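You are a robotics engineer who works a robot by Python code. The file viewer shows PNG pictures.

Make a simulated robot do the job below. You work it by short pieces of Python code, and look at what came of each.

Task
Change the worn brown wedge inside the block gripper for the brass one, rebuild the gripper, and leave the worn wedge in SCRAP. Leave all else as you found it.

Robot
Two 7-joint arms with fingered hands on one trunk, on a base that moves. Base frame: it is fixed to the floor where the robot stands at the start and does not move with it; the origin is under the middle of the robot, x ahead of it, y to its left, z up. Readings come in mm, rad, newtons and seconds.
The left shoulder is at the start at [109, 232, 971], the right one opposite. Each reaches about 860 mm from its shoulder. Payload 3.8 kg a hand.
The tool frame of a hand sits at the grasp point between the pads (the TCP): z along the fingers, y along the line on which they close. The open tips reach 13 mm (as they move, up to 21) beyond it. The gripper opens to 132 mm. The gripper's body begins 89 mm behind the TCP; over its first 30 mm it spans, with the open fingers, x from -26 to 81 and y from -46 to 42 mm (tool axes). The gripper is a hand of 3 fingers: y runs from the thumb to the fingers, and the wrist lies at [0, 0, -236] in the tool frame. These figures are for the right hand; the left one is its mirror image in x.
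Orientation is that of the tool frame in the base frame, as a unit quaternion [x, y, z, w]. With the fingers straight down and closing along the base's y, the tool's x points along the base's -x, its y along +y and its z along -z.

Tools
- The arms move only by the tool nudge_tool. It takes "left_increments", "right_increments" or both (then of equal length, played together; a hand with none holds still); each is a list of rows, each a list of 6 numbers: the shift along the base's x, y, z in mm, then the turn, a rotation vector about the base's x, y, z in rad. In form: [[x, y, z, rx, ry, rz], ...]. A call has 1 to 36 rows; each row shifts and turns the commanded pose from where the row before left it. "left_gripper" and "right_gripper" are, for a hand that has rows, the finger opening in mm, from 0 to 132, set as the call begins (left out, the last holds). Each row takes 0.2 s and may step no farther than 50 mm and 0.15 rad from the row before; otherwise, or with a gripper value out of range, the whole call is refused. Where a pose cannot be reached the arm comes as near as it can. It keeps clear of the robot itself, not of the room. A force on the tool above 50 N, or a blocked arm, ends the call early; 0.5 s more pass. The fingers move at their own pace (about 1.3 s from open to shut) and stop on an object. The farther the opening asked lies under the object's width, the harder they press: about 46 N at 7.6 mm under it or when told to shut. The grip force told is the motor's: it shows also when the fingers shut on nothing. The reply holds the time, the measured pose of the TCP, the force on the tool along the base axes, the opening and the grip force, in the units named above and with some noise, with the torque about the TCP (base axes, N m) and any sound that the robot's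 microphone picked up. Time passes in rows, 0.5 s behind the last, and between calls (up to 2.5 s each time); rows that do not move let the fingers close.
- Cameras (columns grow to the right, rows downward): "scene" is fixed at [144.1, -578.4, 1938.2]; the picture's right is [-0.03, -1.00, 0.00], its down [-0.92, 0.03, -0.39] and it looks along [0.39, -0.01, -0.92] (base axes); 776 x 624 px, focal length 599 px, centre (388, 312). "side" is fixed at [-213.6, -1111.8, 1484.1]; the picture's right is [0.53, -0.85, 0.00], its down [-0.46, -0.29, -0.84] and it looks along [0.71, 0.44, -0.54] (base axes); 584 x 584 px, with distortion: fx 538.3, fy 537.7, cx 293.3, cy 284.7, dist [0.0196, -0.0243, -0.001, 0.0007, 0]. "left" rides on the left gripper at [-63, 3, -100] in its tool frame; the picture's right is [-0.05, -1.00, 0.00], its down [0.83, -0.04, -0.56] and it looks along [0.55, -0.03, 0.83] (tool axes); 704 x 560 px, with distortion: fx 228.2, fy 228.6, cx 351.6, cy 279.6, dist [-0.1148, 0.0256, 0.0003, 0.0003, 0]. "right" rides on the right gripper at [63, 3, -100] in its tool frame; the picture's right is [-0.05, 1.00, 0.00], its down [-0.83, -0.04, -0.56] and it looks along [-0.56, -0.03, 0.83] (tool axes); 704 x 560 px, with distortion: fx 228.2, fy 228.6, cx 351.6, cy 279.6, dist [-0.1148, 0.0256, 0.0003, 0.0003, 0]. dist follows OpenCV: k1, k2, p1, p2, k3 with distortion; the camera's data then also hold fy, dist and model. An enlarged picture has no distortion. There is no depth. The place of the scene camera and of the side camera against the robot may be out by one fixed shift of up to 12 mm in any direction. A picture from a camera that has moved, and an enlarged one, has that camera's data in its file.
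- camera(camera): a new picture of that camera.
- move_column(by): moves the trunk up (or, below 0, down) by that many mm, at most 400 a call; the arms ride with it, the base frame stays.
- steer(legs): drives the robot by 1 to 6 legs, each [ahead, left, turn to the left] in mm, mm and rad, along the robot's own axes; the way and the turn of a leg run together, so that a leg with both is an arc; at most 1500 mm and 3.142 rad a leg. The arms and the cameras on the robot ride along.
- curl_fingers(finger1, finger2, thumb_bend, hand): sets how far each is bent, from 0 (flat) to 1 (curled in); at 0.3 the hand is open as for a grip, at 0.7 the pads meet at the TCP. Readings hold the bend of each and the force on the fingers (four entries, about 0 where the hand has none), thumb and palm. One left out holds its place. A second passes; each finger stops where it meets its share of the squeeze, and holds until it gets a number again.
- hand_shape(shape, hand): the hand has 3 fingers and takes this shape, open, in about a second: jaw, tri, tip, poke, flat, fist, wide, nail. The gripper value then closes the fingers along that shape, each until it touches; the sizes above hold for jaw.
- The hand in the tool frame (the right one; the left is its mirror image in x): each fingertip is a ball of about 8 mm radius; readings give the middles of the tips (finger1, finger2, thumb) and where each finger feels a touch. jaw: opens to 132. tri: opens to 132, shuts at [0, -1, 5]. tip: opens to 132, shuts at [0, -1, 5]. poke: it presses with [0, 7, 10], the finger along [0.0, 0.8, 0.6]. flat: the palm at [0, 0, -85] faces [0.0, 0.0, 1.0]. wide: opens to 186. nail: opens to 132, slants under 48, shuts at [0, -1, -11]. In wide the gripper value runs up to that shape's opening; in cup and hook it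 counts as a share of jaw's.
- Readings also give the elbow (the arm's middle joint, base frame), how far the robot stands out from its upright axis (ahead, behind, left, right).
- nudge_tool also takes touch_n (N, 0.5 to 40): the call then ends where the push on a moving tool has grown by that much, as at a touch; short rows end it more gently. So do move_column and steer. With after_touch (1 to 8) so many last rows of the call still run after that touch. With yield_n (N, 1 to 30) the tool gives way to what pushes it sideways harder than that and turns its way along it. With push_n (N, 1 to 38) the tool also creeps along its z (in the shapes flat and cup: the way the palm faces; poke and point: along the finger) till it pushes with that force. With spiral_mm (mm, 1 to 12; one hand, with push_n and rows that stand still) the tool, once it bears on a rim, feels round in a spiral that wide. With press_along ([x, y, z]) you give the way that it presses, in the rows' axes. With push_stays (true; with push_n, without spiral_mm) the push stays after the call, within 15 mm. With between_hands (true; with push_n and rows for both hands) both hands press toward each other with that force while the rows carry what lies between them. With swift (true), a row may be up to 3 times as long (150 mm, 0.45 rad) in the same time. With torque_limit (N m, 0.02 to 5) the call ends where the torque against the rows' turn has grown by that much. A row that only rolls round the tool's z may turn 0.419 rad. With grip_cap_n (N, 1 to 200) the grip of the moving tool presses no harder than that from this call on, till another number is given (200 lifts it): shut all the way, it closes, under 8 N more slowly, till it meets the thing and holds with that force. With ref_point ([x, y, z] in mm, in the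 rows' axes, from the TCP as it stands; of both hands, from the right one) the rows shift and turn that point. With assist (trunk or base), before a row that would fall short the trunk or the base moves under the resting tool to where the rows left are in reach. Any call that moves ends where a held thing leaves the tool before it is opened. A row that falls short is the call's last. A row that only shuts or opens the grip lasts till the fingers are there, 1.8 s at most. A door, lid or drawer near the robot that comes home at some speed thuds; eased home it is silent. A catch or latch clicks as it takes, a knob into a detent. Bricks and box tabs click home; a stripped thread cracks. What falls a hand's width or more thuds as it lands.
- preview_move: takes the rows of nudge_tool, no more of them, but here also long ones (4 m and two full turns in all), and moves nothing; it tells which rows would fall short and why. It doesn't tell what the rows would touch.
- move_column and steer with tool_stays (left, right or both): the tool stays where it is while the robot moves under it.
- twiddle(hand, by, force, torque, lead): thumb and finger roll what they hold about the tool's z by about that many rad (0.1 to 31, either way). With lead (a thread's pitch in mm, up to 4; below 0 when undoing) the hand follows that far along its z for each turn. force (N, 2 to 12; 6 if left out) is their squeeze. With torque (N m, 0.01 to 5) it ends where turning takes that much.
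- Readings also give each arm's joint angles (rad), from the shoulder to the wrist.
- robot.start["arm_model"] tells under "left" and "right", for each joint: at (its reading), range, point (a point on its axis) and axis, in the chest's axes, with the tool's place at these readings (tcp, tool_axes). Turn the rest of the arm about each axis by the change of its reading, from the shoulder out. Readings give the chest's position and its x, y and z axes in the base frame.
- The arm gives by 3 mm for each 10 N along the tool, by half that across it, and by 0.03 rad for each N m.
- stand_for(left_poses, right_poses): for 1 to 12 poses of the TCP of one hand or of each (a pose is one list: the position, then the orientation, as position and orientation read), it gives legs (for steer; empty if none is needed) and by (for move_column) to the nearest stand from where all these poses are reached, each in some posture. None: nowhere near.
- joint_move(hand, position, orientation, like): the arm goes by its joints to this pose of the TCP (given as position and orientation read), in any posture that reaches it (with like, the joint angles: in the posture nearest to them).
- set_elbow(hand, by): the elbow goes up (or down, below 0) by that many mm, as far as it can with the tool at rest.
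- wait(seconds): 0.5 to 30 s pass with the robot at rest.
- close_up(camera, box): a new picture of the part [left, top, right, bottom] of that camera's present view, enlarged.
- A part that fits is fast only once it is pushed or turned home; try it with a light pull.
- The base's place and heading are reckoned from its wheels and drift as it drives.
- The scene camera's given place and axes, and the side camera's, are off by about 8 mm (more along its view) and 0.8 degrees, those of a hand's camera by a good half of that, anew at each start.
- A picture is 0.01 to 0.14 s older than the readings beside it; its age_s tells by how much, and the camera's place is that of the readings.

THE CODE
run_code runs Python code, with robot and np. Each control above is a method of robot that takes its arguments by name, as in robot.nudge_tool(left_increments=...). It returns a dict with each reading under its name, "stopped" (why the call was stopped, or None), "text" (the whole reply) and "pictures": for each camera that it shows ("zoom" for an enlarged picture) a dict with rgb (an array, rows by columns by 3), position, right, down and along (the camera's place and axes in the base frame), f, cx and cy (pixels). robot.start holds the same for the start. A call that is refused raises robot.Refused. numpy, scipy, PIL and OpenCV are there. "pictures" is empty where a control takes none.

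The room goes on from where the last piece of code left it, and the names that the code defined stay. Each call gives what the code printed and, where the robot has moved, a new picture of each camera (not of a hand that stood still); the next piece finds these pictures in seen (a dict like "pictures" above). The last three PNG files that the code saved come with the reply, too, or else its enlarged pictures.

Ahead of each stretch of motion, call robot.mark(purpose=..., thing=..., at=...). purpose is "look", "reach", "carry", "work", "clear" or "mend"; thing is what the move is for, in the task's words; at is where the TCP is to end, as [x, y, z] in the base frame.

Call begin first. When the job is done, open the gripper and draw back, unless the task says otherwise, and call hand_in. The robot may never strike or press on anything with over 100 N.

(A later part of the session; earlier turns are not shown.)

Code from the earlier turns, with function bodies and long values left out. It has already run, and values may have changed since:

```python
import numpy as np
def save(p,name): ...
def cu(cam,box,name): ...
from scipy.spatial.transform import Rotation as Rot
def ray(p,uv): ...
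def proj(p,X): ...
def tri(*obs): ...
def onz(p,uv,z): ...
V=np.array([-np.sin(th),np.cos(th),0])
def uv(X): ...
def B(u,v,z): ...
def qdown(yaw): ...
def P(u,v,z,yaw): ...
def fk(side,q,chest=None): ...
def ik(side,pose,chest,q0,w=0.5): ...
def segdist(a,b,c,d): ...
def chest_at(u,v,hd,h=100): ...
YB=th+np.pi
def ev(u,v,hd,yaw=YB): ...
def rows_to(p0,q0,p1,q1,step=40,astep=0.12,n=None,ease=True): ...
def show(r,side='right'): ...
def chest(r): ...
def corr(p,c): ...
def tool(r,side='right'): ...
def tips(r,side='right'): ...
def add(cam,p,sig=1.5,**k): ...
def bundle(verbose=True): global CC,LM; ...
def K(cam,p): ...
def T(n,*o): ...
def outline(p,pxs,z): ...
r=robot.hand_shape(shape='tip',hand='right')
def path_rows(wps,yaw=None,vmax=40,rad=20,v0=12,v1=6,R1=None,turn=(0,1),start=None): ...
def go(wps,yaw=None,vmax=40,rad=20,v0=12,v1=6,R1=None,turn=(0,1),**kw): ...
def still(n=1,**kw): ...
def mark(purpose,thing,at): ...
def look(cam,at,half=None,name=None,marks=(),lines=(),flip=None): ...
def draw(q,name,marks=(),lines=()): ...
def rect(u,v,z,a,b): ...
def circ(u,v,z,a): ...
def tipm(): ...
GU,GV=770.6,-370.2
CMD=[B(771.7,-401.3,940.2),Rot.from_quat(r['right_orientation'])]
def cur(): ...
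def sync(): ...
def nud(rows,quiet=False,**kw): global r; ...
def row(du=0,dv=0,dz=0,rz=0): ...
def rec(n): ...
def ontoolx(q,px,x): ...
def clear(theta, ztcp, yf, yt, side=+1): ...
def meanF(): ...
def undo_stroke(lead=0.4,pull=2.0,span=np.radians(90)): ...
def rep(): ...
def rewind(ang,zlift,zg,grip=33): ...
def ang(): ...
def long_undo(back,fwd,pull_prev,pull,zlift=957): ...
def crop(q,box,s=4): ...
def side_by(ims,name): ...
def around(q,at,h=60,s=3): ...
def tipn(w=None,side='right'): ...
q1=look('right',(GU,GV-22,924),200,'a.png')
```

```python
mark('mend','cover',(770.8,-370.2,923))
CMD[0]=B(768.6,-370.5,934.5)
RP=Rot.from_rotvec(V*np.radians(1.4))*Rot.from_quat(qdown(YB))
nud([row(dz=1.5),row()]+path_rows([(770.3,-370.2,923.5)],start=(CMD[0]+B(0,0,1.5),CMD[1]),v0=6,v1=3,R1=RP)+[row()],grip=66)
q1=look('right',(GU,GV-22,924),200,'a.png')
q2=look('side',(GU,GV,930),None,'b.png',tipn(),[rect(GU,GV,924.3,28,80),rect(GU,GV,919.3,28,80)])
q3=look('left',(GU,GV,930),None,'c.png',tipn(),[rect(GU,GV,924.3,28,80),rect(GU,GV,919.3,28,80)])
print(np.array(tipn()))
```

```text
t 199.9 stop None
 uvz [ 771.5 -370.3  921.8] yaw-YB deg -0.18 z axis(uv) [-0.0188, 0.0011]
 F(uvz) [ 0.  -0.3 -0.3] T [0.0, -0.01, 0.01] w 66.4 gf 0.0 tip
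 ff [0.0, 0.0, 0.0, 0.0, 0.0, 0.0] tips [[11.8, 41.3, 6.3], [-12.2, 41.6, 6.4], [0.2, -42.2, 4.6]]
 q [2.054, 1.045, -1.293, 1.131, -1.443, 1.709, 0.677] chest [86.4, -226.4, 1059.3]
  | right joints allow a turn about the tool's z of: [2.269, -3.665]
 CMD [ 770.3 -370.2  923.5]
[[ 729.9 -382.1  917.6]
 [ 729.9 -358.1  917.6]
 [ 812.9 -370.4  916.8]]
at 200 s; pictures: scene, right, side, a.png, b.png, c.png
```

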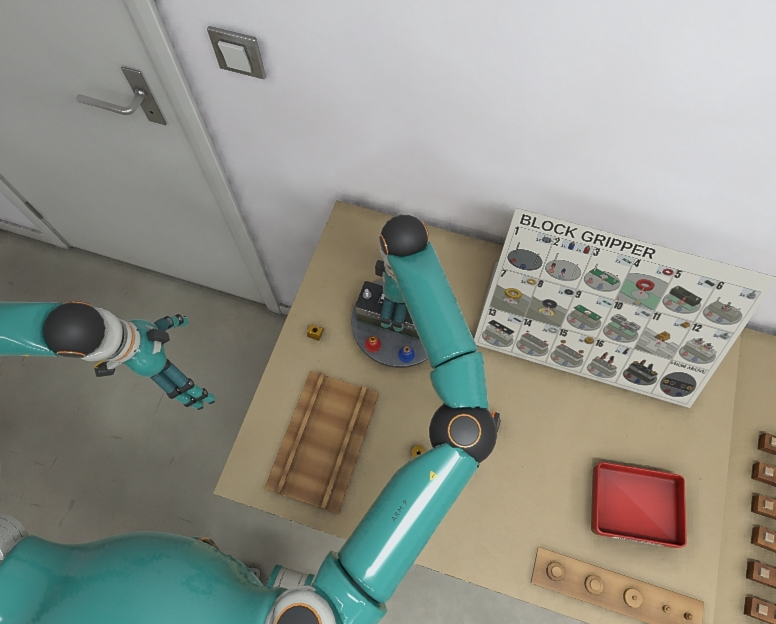

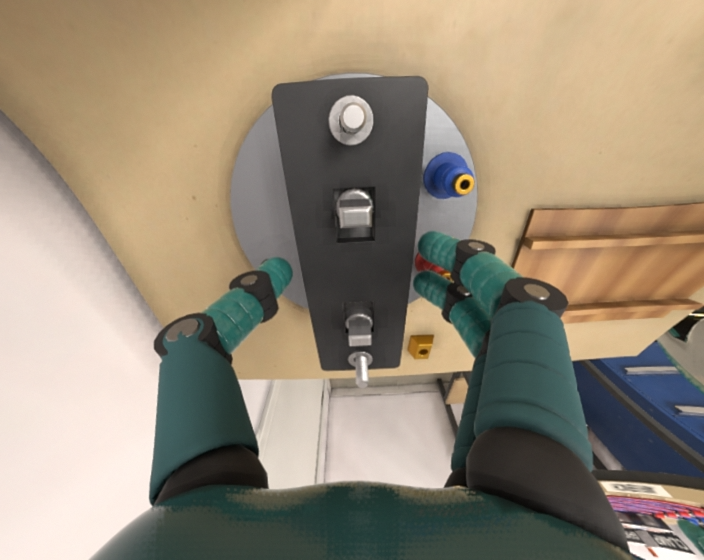

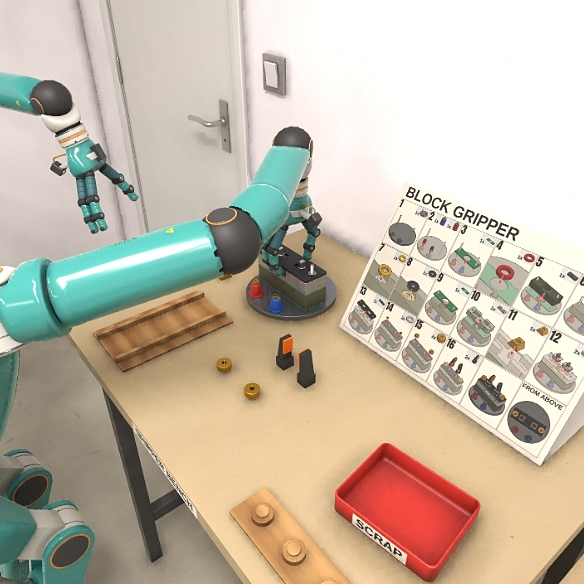

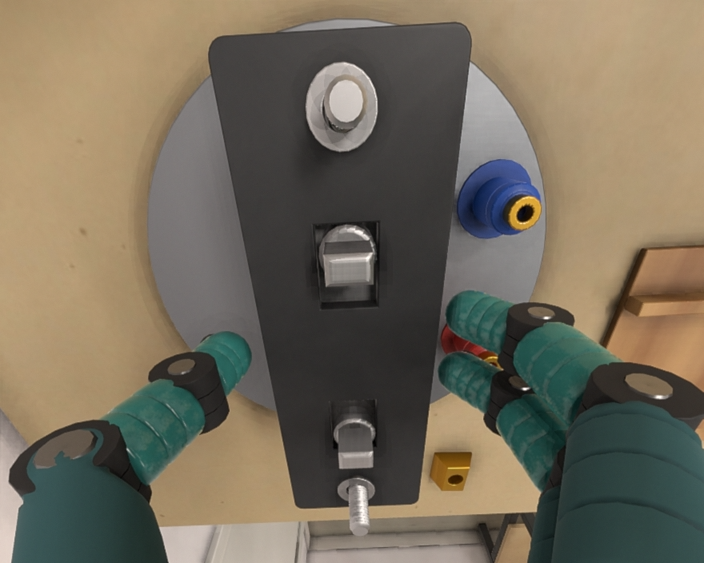

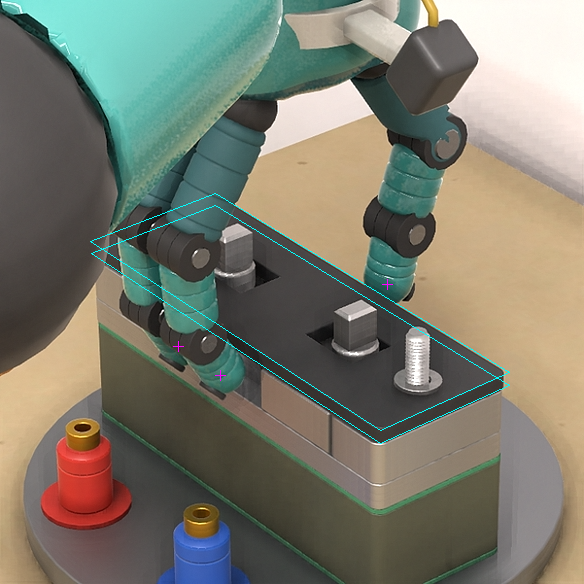

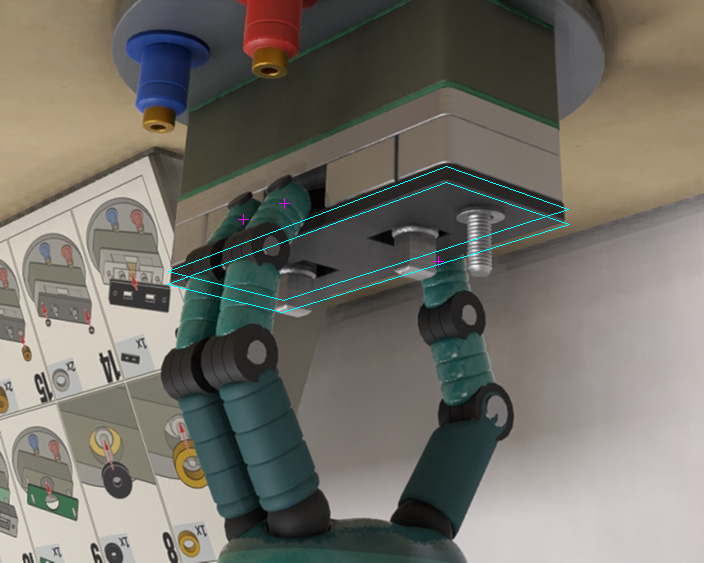

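```python
mark('work','cover',(770.3,-370.2,926))
nud([row()]*4,grip=47,grip_cap_n=9)
qa=look('left',(GU,GV,930),None,'a.png')
nud([row(dz=1)]*2+[row()]*2)
q2=look('side',(GU,GV,930),None,'b.png')
q3=look('left',(GU,GV,930),None,'c.png')
```

```text
t 201.5 stop None
 uvz [ 770.9 -370.3  921.5] yaw-YB deg -0.18 z axis(uv) [-0.0188, 0.0011]
 F(uvz) [-3.2  1.   0.3] T [0.01, -0.02, 0.0] w 51.6 gf 9.5 tip
 ff [4.8, 4.8, 0.1, 0.0, 7.0, 0.0] tips [[12.2, 34.6, 5.7], [-12.3, 34.5, 5.6], [0.1, -34.3, 4.0]]
 q [2.053, 1.047, -1.293, 1.134, -1.442, 1.707, 0.679] chest [86.3, -226.3, 1059.3]
  | left_mean force: [-0.09, -0.09, 0.01]
  | right_mean force: [-1.13, 0.4, 0.11]
  | right_touch: [[11.9, 29.1, 4.6], [-11.1, 29.2, 4.7], [-0.2, -27.2, 4.7]]
  | right joints allow a turn about the tool's z of: [2.269, -3.665]
 CMD [ 770.3 -370.2  923.5]
t 202.8 stop None
 uvz [ 770.9 -368.   935.5] yaw-YB deg -0.17 z axis(uv) [-0.0181, 0.0056]
 F(uvz) [-1.3 -1.5 24. ] T [0.01, 0.1, -0.03] w 42.6 gf 2.7 tip
 ff [0.0, 0.0, 0.0, 0.1, 0.1, 0.0] tips [[12.0, 29.1, 3.9], [-12.0, 28.9, 4.5], [-0.3, -25.1, 2.9]]
 q [2.072, 1.042, -1.288, 1.114, -1.436, 1.726, 0.67] chest [86.0, -224.8, 1058.3]
  | left_mean force: [-0.13, 0.14, -0.2]
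  | right_mean force: [-2.69, -0.35, 15.11]
  | right joints allow a turn about the tool's z of: [2.269, -3.665]
 CMD [ 770.3 -370.2  925.5]
at 203 s; pictures: scene, right, side, a.png, b.png, c.png
```

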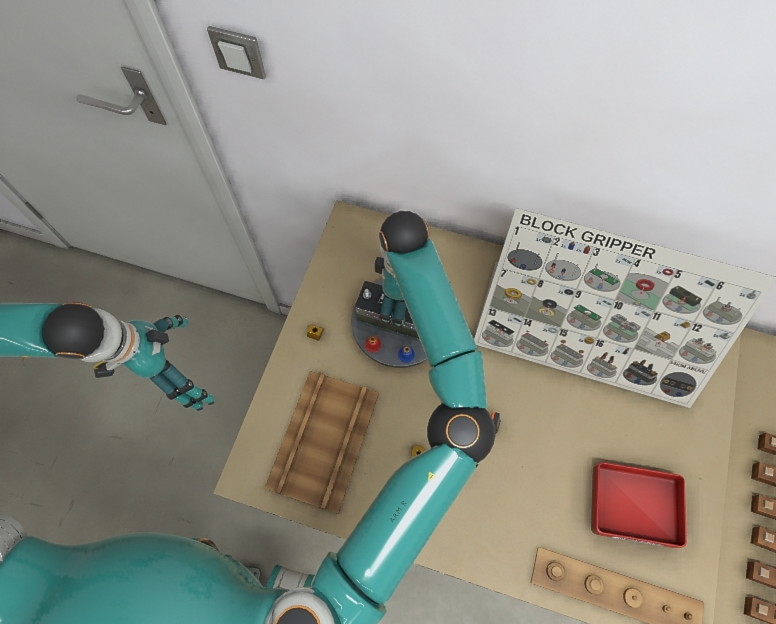

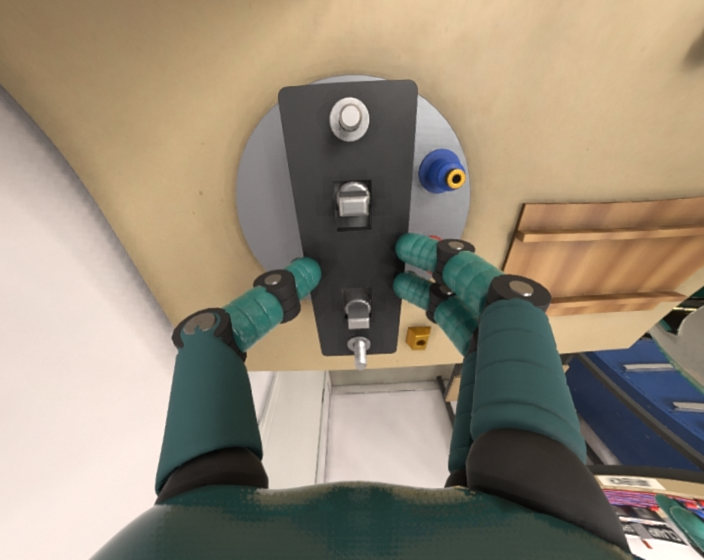

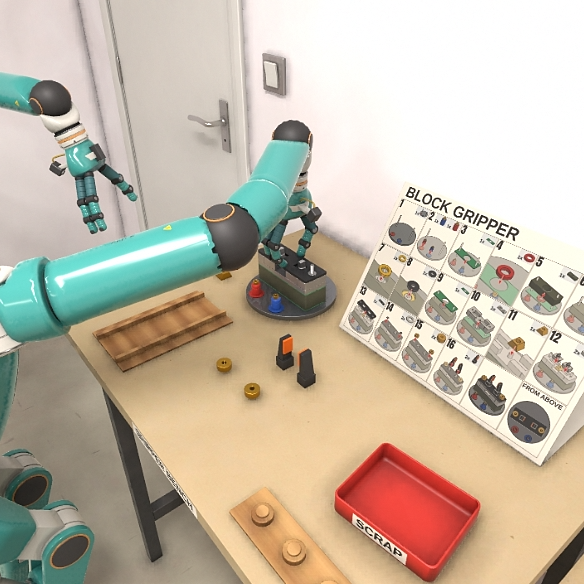

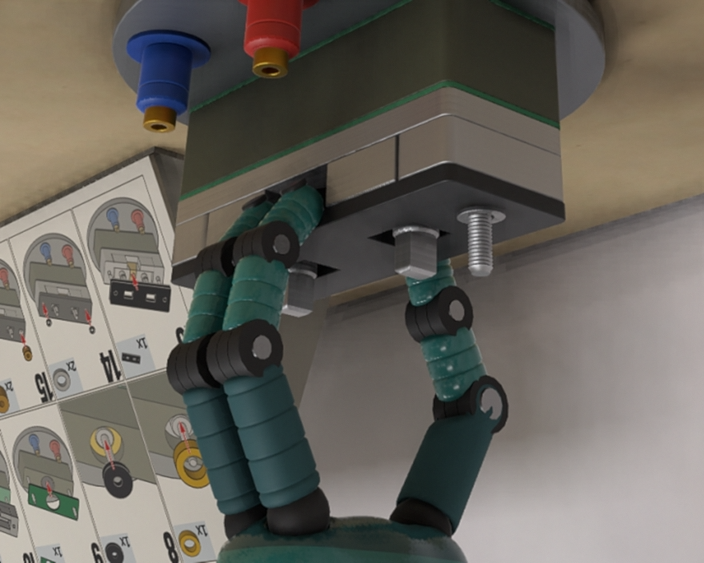

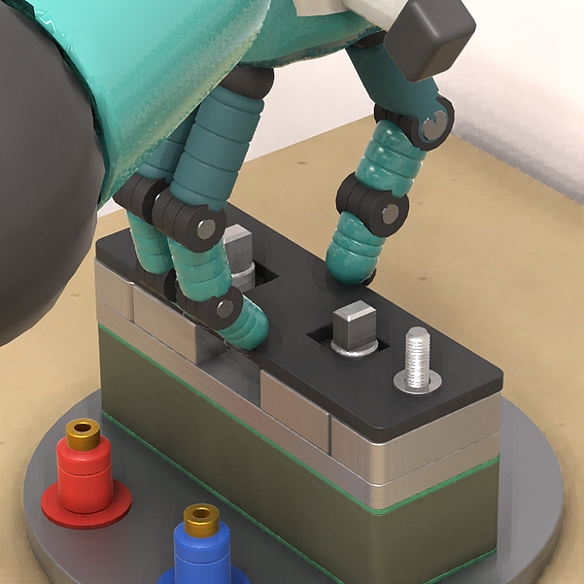

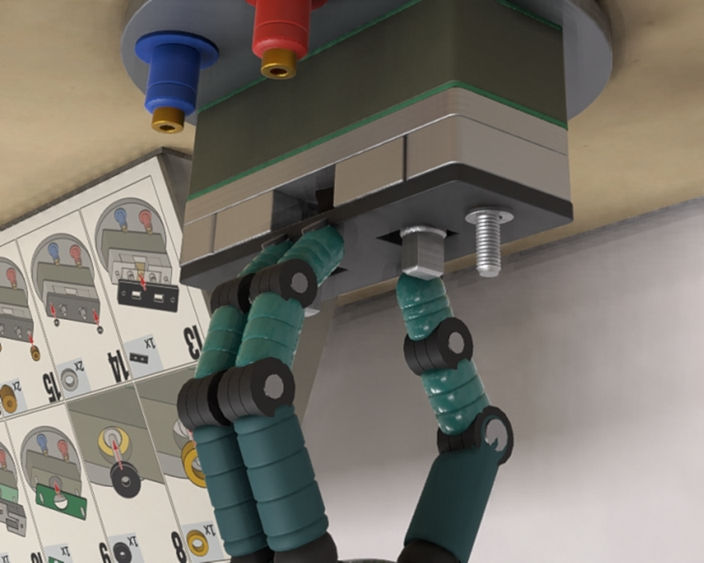

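```python
mark('mend','cover',(770.8,-370.2,920))
CMD[0]=B(770.8,-370.2,924.2)
nud([row(dz=7),row(dz=6)],quiet=True);rep()
nud([row(),row()]+path_rows([(770.6,-370.2,920.3)],start=(CMD[0],CMD[1]),v0=6,v1=3,R1=RP)+[row()],grip=66)
q2=look('side',(GU,GV,930),None,'b.png',tipn(),[rect(GU,GV,924.3,28,80),rect(GU,GV,919.3,28,80)])
q3=look('left',(GU,GV,930),None,'c.png',tipn(),[rect(GU,GV,924.3,28,80),rect(GU,GV,919.3,28,80)])
print(np.array(tipn()))
```

```text
204.1 [ 771.9 -369.5  939. ] cmd [ 771.9 -369.5  939. ] F [ 0.1  0.3 -0.8] T [0.02, 0.0, -0.03] w 46.0 0.1 [] stopped in row 2 (right hand): the held thing left the tool; the commanded pose is now the measured one
t 205.9 stop None
 uvz [ 772.1 -371.4  918.2] yaw-YB deg -0.08 z axis(uv) [-0.0216, 0.0007]
 F(uvz) [-0.  -0.2 -1. ] T [0.0, 0.02, -0.02] w 65.2 gf 0.0 tip
 ff [0.0, 0.0, 0.1, 0.1, 0.1, 0.0] tips [[12.2, 39.7, 7.0], [-11.6, 39.7, 6.2], [-0.2, -41.9, 4.2]]
 q [2.046, 1.049, -1.29, 1.14, -1.445, 1.705, 0.679] chest [88.2, -226.2, 1059.4]
  | right joints allow a turn about the tool's z of: [2.269, -3.665]
 CMD [ 770.6 -370.2  920.3]
[[ 731.1 -383.4  914.1]
 [ 731.1 -359.4  914.1]
 [ 812.9 -371.5  913.1]]
at 206 s; pictures: scene, right, side, b.png, c.png
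```

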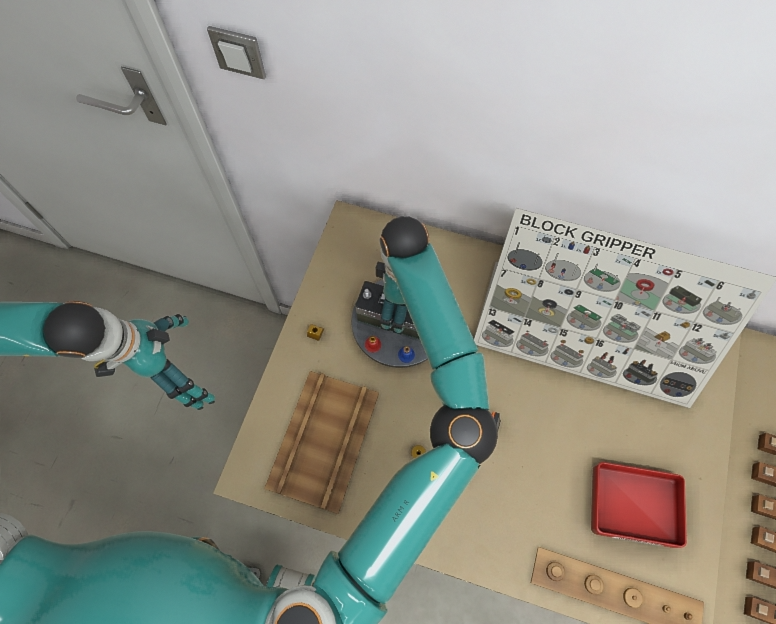

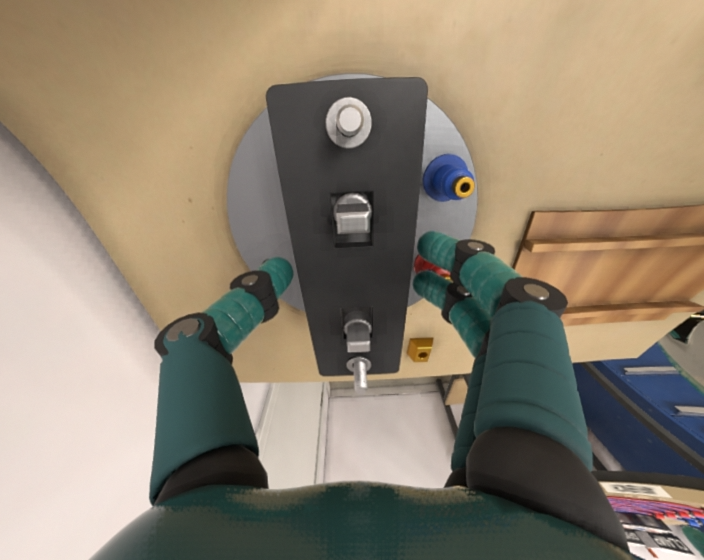

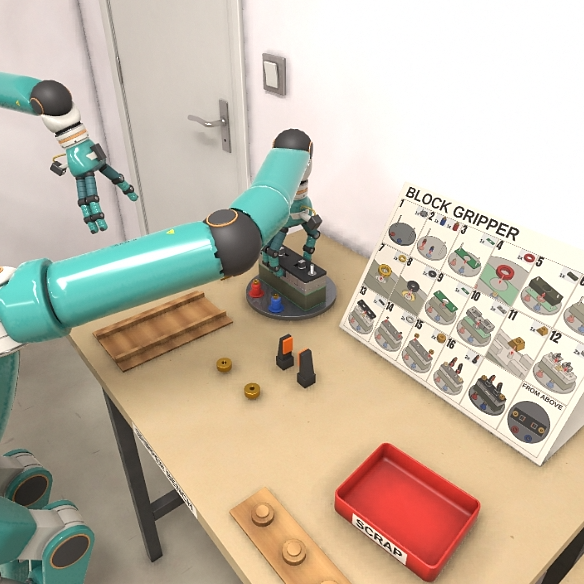

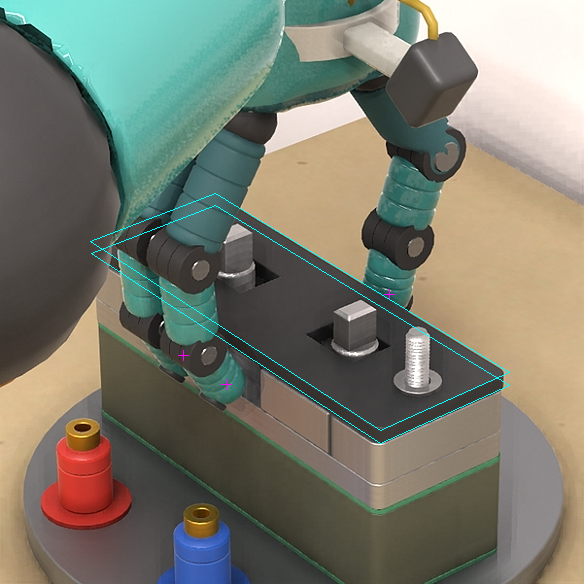

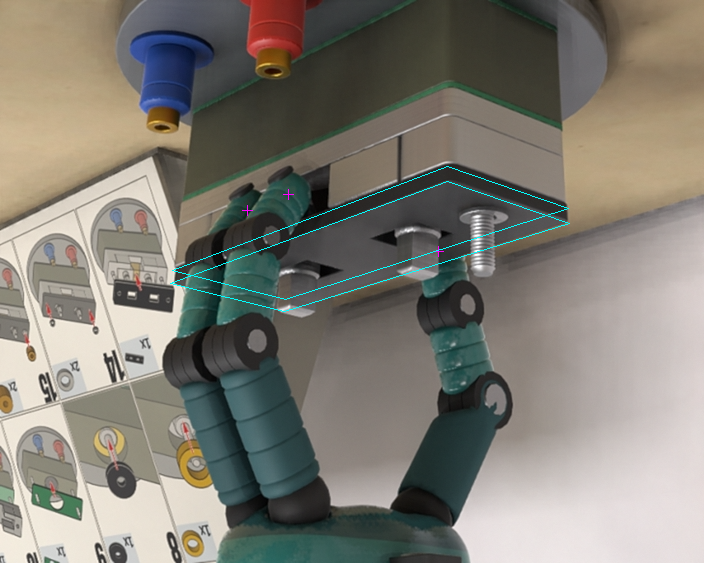

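```python
mark('work','cover',(770,-369.5,921))
nud([row(-0.8,0.8,0.6)]+[row()]*4,grip=51,grip_cap_n=3)
q1=look('right',(GU,GV-22,924),200,'a.png')
q2=look('side',(GU,GV,930),None,'b.png')
q3=look('left',(GU,GV,930),None,'c.png')
```

```text
t 207.3 stop None
 uvz [ 769.7 -370.7  920.4] yaw-YB deg -0.08 z axis(uv) [-0.0216, 0.0007]
 F(uvz) [-0.7 -0.1 -0.8] T [-0.03, 0.02, 0.0] w 52.6 gf 2.9 tip
 ff [0.9, 1.3, 0.0, 0.0, 2.2, 0.1] tips [[12.2, 33.7, 5.5], [-10.7, 33.9, 4.7], [-0.5, -34.5, 4.7]]
 q [2.046, 1.051, -1.29, 1.143, -1.443, 1.707, 0.682] chest [88.2, -226.2, 1059.4]
  | left_mean force: [-0.07, 0.02, -0.01]
  | right_mean force: [-0.32, -0.04, -0.36]
  | right_touch: [[11.9, 28.0, 1.8], [-11.9, 27.8, 1.7], [-0.2, -27.6, 1.1]]
  | right joints allow a turn about the tool's z of: [2.269, -3.665]
 CMD [ 769.8 -369.4  920.9]
at 207 s; pictures: scene, right, side, a.png, b.png, c.png
```

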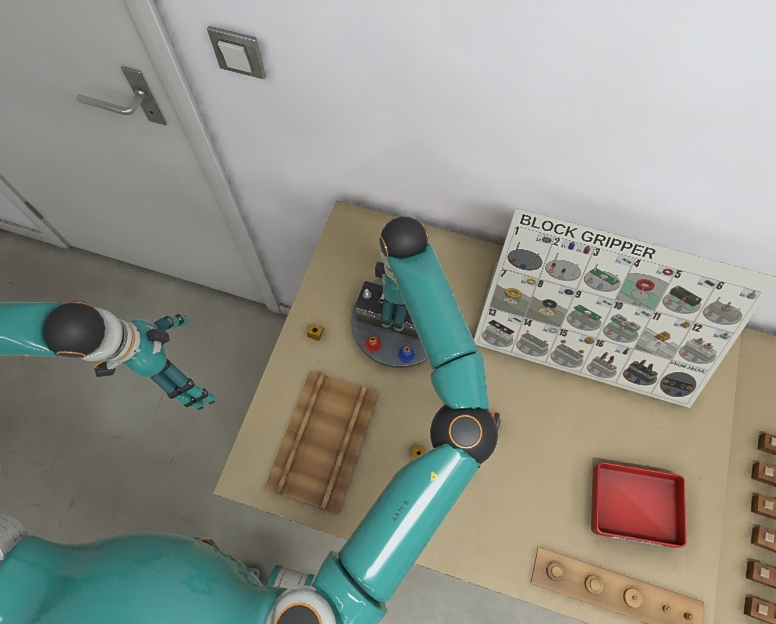

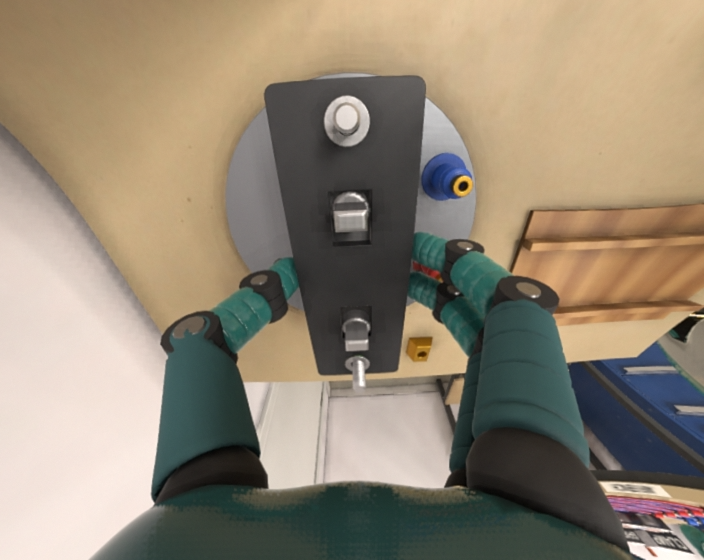

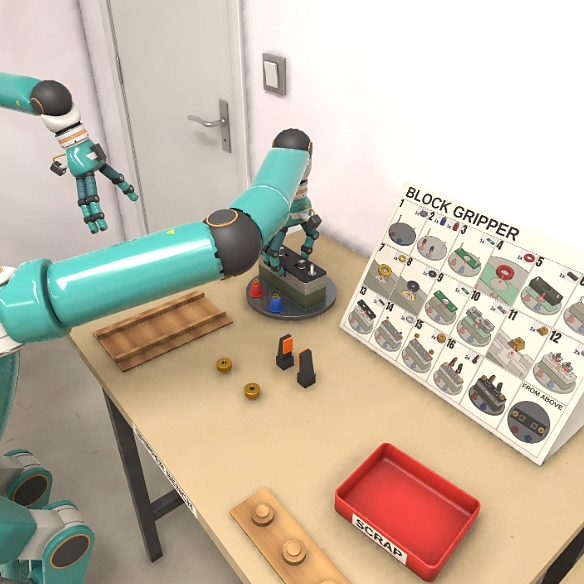

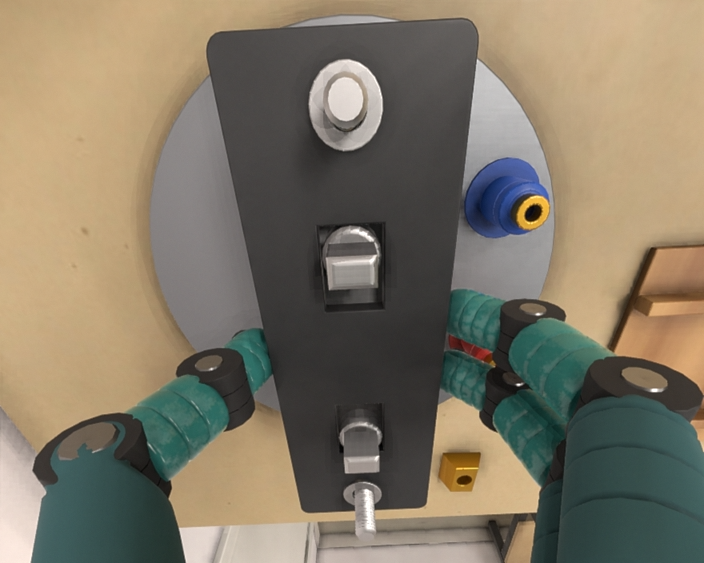

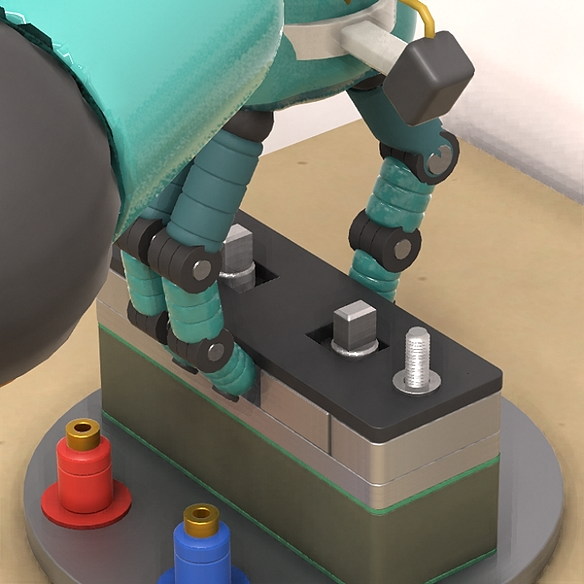

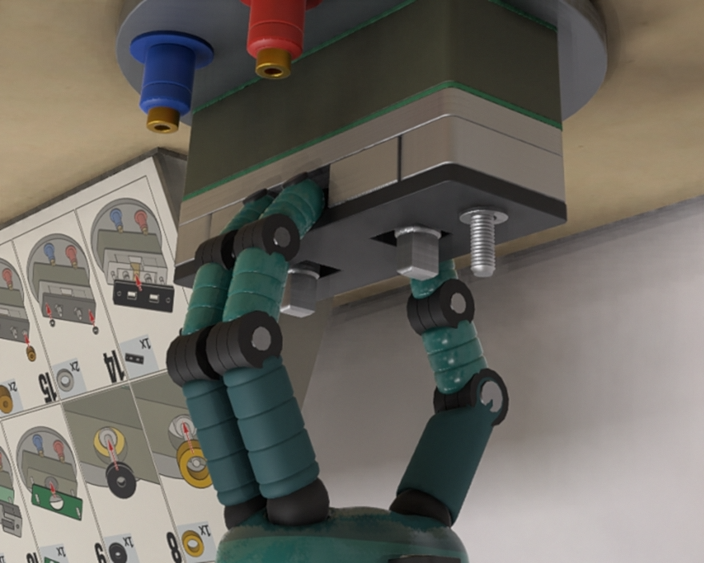

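```python
COV0=q1;rec('cov_grasp')
nud([row(dz=1.5)]*2+[row()]*2,touch_n=8)
q1=look('right',(GU,GV-22,924),200,'a.png')
q2=look('side',(GU,GV,930),None,'b.png')
q3=look('left',(GU,GV,930),None,'c.png')
```

```text
t 209.0 stop stopped in row 4 (right hand): the force on the tool changed by as much as was asked; the commanded pose now lies on the row's line, as far along as the tool got
 uvz [ 770.6 -369.1  924. ] yaw-YB deg -0.08 z axis(uv) [-0.0216, 0.0007]
 F(uvz) [-1.   0.5  1.2] T [-0.01, 0.02, -0.01] w 49.9 gf 0.9 tip
 ff [0.7, 0.7, 0.1, 0.1, 1.0, 0.0] tips [[12.2, 33.4, 4.4], [-11.9, 33.3, 5.0], [0.5, -34.3, 4.1]]
 q [2.053, 1.051, -1.288, 1.14, -1.442, 1.714, 0.682] chest [88.1, -226.2, 1059.4]
  | left_mean force: [0.11, 0.08, -0.31]
  | right_mean force: [0.22, 0.01, 1.9]
  | right_touch: [[11.4, 28.1, 5.5], [-11.1, 28.1, 5.7], [0.3, -28.1, 4.1]]
  | right joints allow a turn about the tool's z of: [2.269, -3.665]
  | stopped in row 4 (right hand): the force on the tool changed by as much as was asked; the commanded pose now lies on the row's line, as far along as the tool got
 CMD [ 770.6 -369.1  924. ]
at 209 s; pictures: scene, right, side, a.png, b.png, c.png
```

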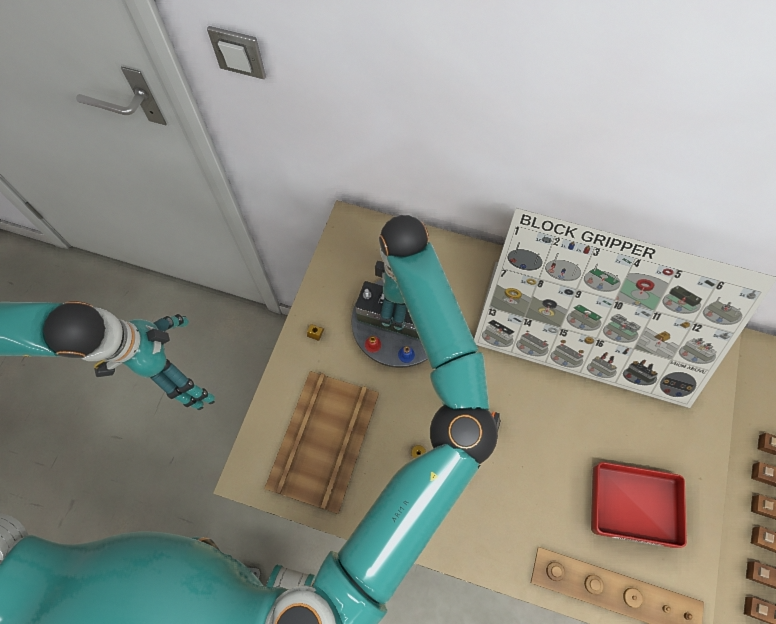

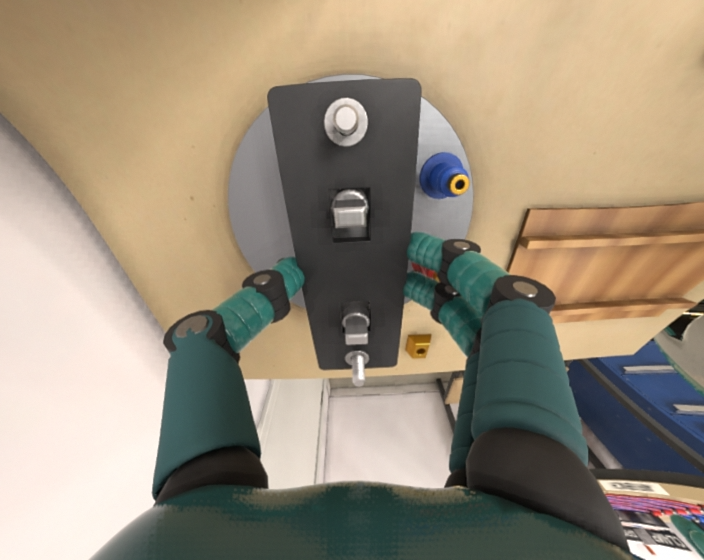

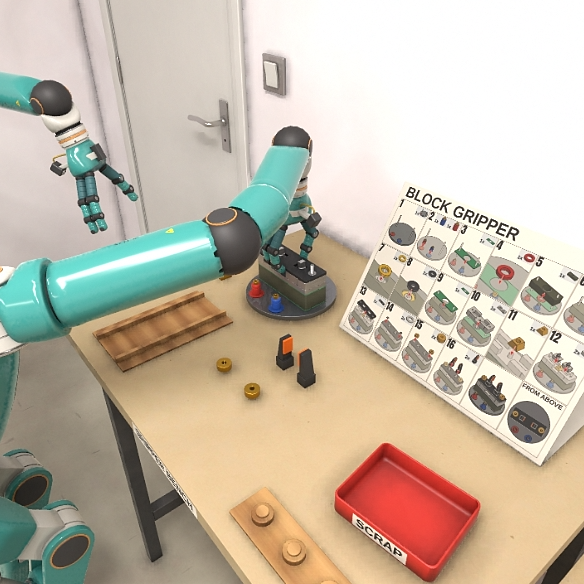

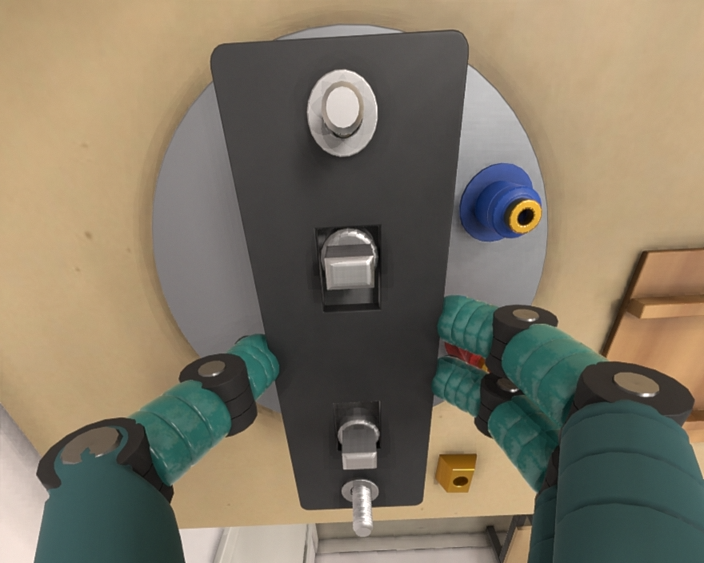

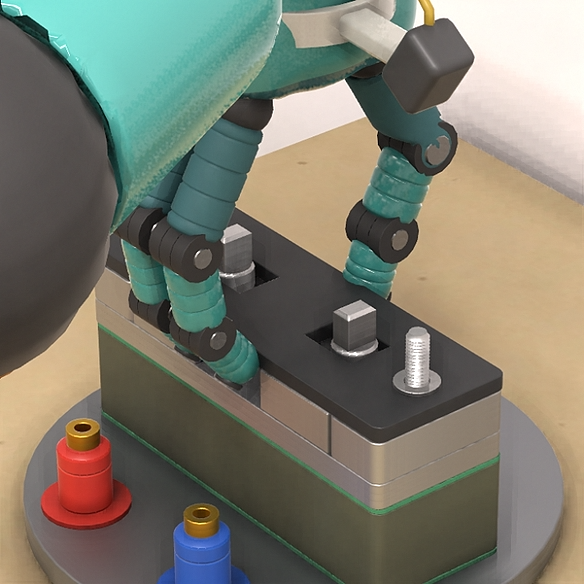

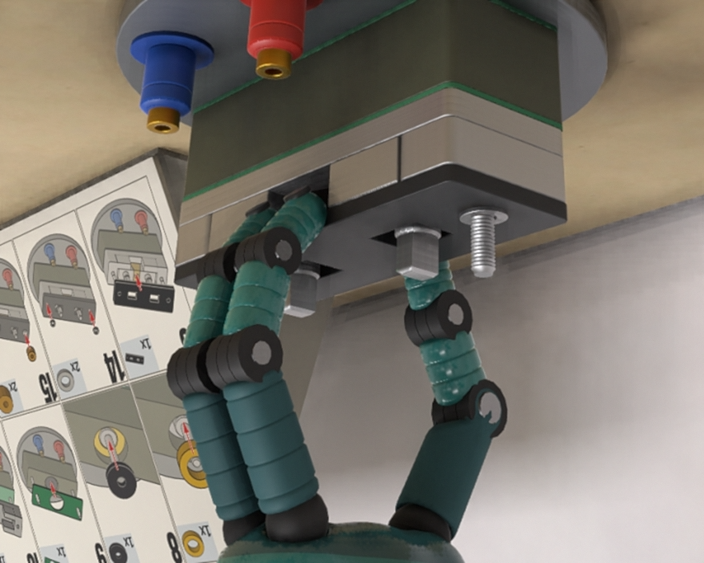

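```python
mark('reach','right washer',(770.2,-442,962))
CMD[0]=B(770.6,-369.1,923.5)
still(1,grip=66,quiet=True)
go([(770.6,-369.1,962),(770.2,-442,962)],rad=18,quiet=True);rep()
r=robot.hand_shape(shape='nail',hand='right')
still(1,grip=28,grip_cap_n=5)
q1=look('right',(770.2,-442,962),90,'a.png',tipm())
q2=look('side',(GU,-440,960),None,'b.png',tipm())
q3=look('left',(GU,-420,960),None,'c.png',tipm())
```

```text
211.7 [ 770.6 -443.1  962.6] cmd [ 770.2 -442.   962. ] F [ 0.7  0.1 -0.3] T [0.02, -0.04, 0.01] w 65.6 0.0 [] None
t 214.8 stop None
 uvz [ 770.6 -442.7  962.5] yaw-YB deg -0.18 z axis(uv) [0.0, 0.0]
 F(uvz) [ 0.7  0.2 -0.6] T [0.04, 0.0, 0.02] w 29.9 gf 0.0 nail
 ff [0.1, 0.0, 0.1, 0.0, 0.0, 0.0] tips [[12.0, 21.9, -11.4], [-12.2, 21.9, -11.1], [0.1, -24.5, -12.6]]
 q [2.075, 1.185, -1.264, 1.124, -1.447, 1.777, 0.546] chest [88.2, -226.2, 1059.4]
  | left_mean force: [0.0, 0.09, 0.07]
  | right_mean force: [0.02, -0.06, 0.0]
  | right joints allow a turn about the tool's z of: [2.443, -3.491]
 CMD [ 770.2 -442.   962. ]
at 215 s; pictures: scene, right, side, a.png, b.png, c.png
```

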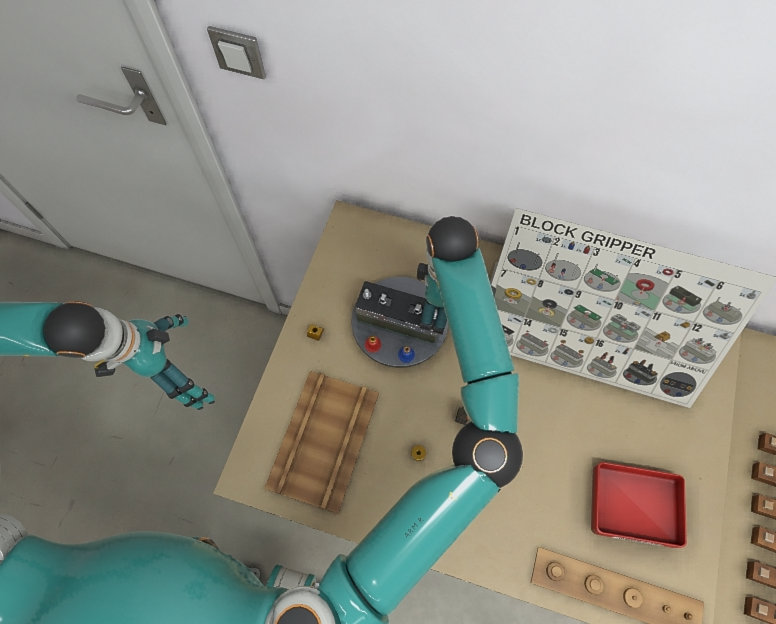

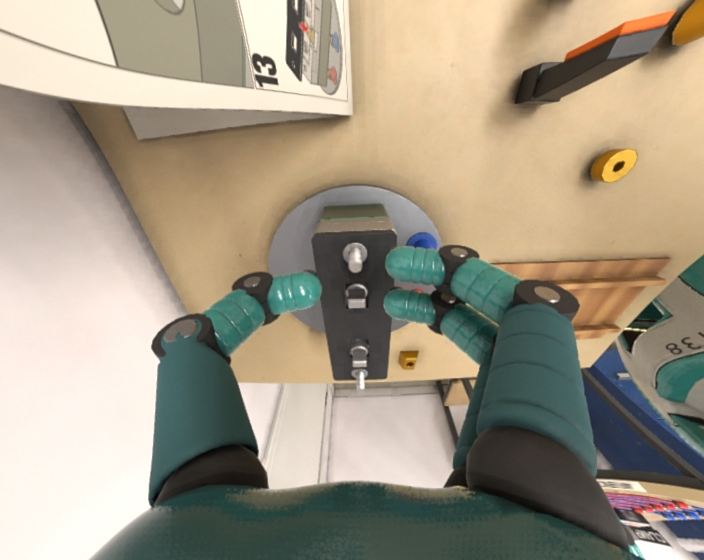

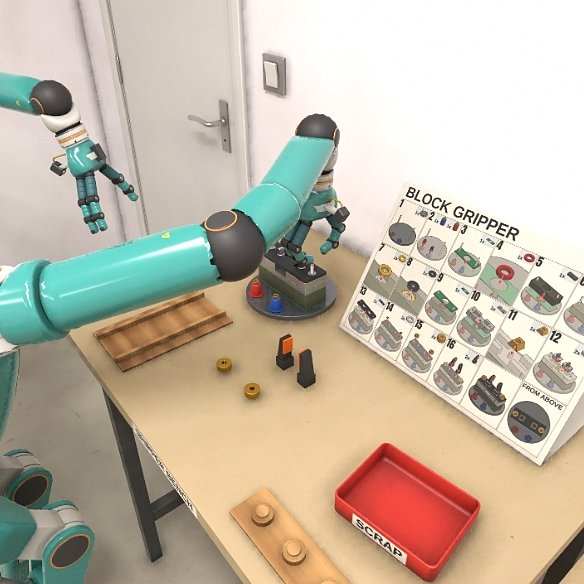

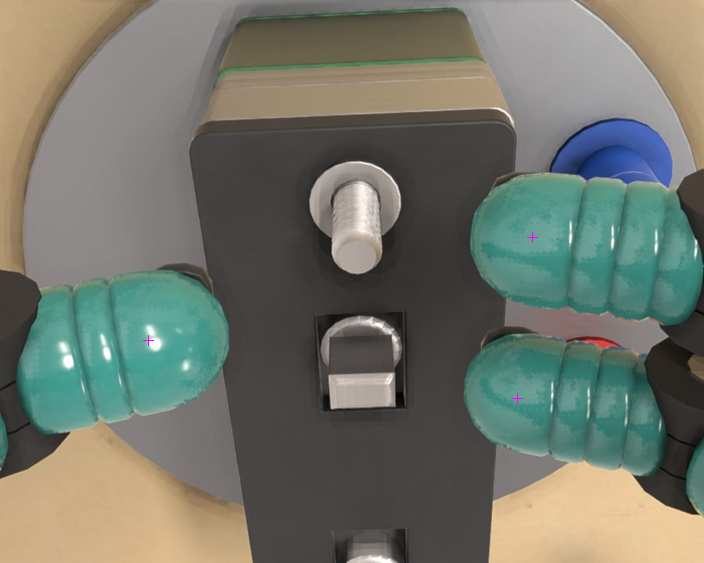

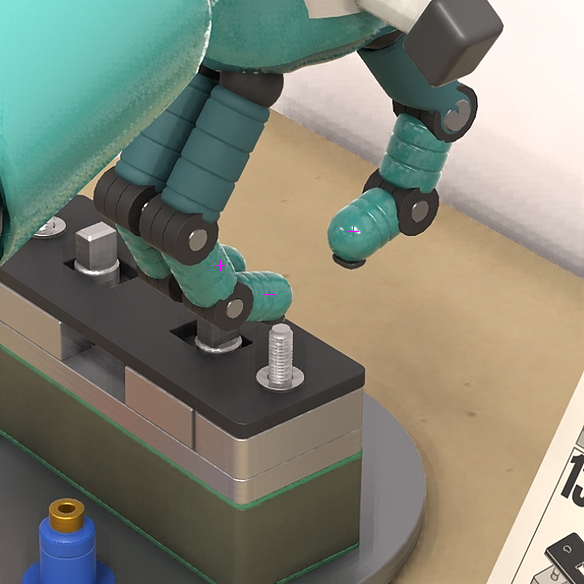

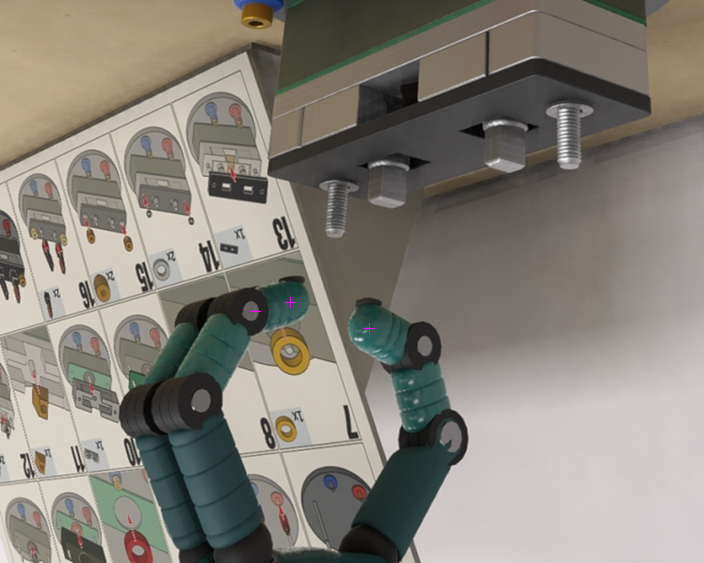

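```python
mark('reach','right washer',(769,-442,928))
go([(768.8,-441.7,928.5)],v1=3,grip=22)
q1=look('right',(770.2,-438,930),None,'a.png',tipm())
q2=look('side',(GU,-440,935),None,'b.png',tipm())
q3=look('left',(GU,-420,935),None,'c.png',tipm())
```

```text
t 215.9 stop None
 uvz [ 767.3 -441.8  929. ] yaw-YB deg -0.18 z axis(uv) [0.0, 0.0]
 F(uvz) [ 0.1 -0.2 -0.1] T [0.0, 0.01, 0.0] w 23.5 gf 0.2 nail
 ff [0.1, 0.0, 0.0, 0.0, 0.0, 0.0] tips [[11.8, 19.1, -11.6], [-12.1, 19.7, -10.9], [1.1, -20.1, -12.2]]
 q [2.012, 1.201, -1.265, 1.185, -1.452, 1.712, 0.574] chest [88.1, -226.2, 1059.4]
  | right joints allow a turn about the tool's z of: [2.443, -3.491]
 CMD [ 768.8 -441.7  928.5]
at 216 s; pictures: scene, right, side, a.png, b.png, c.png
```

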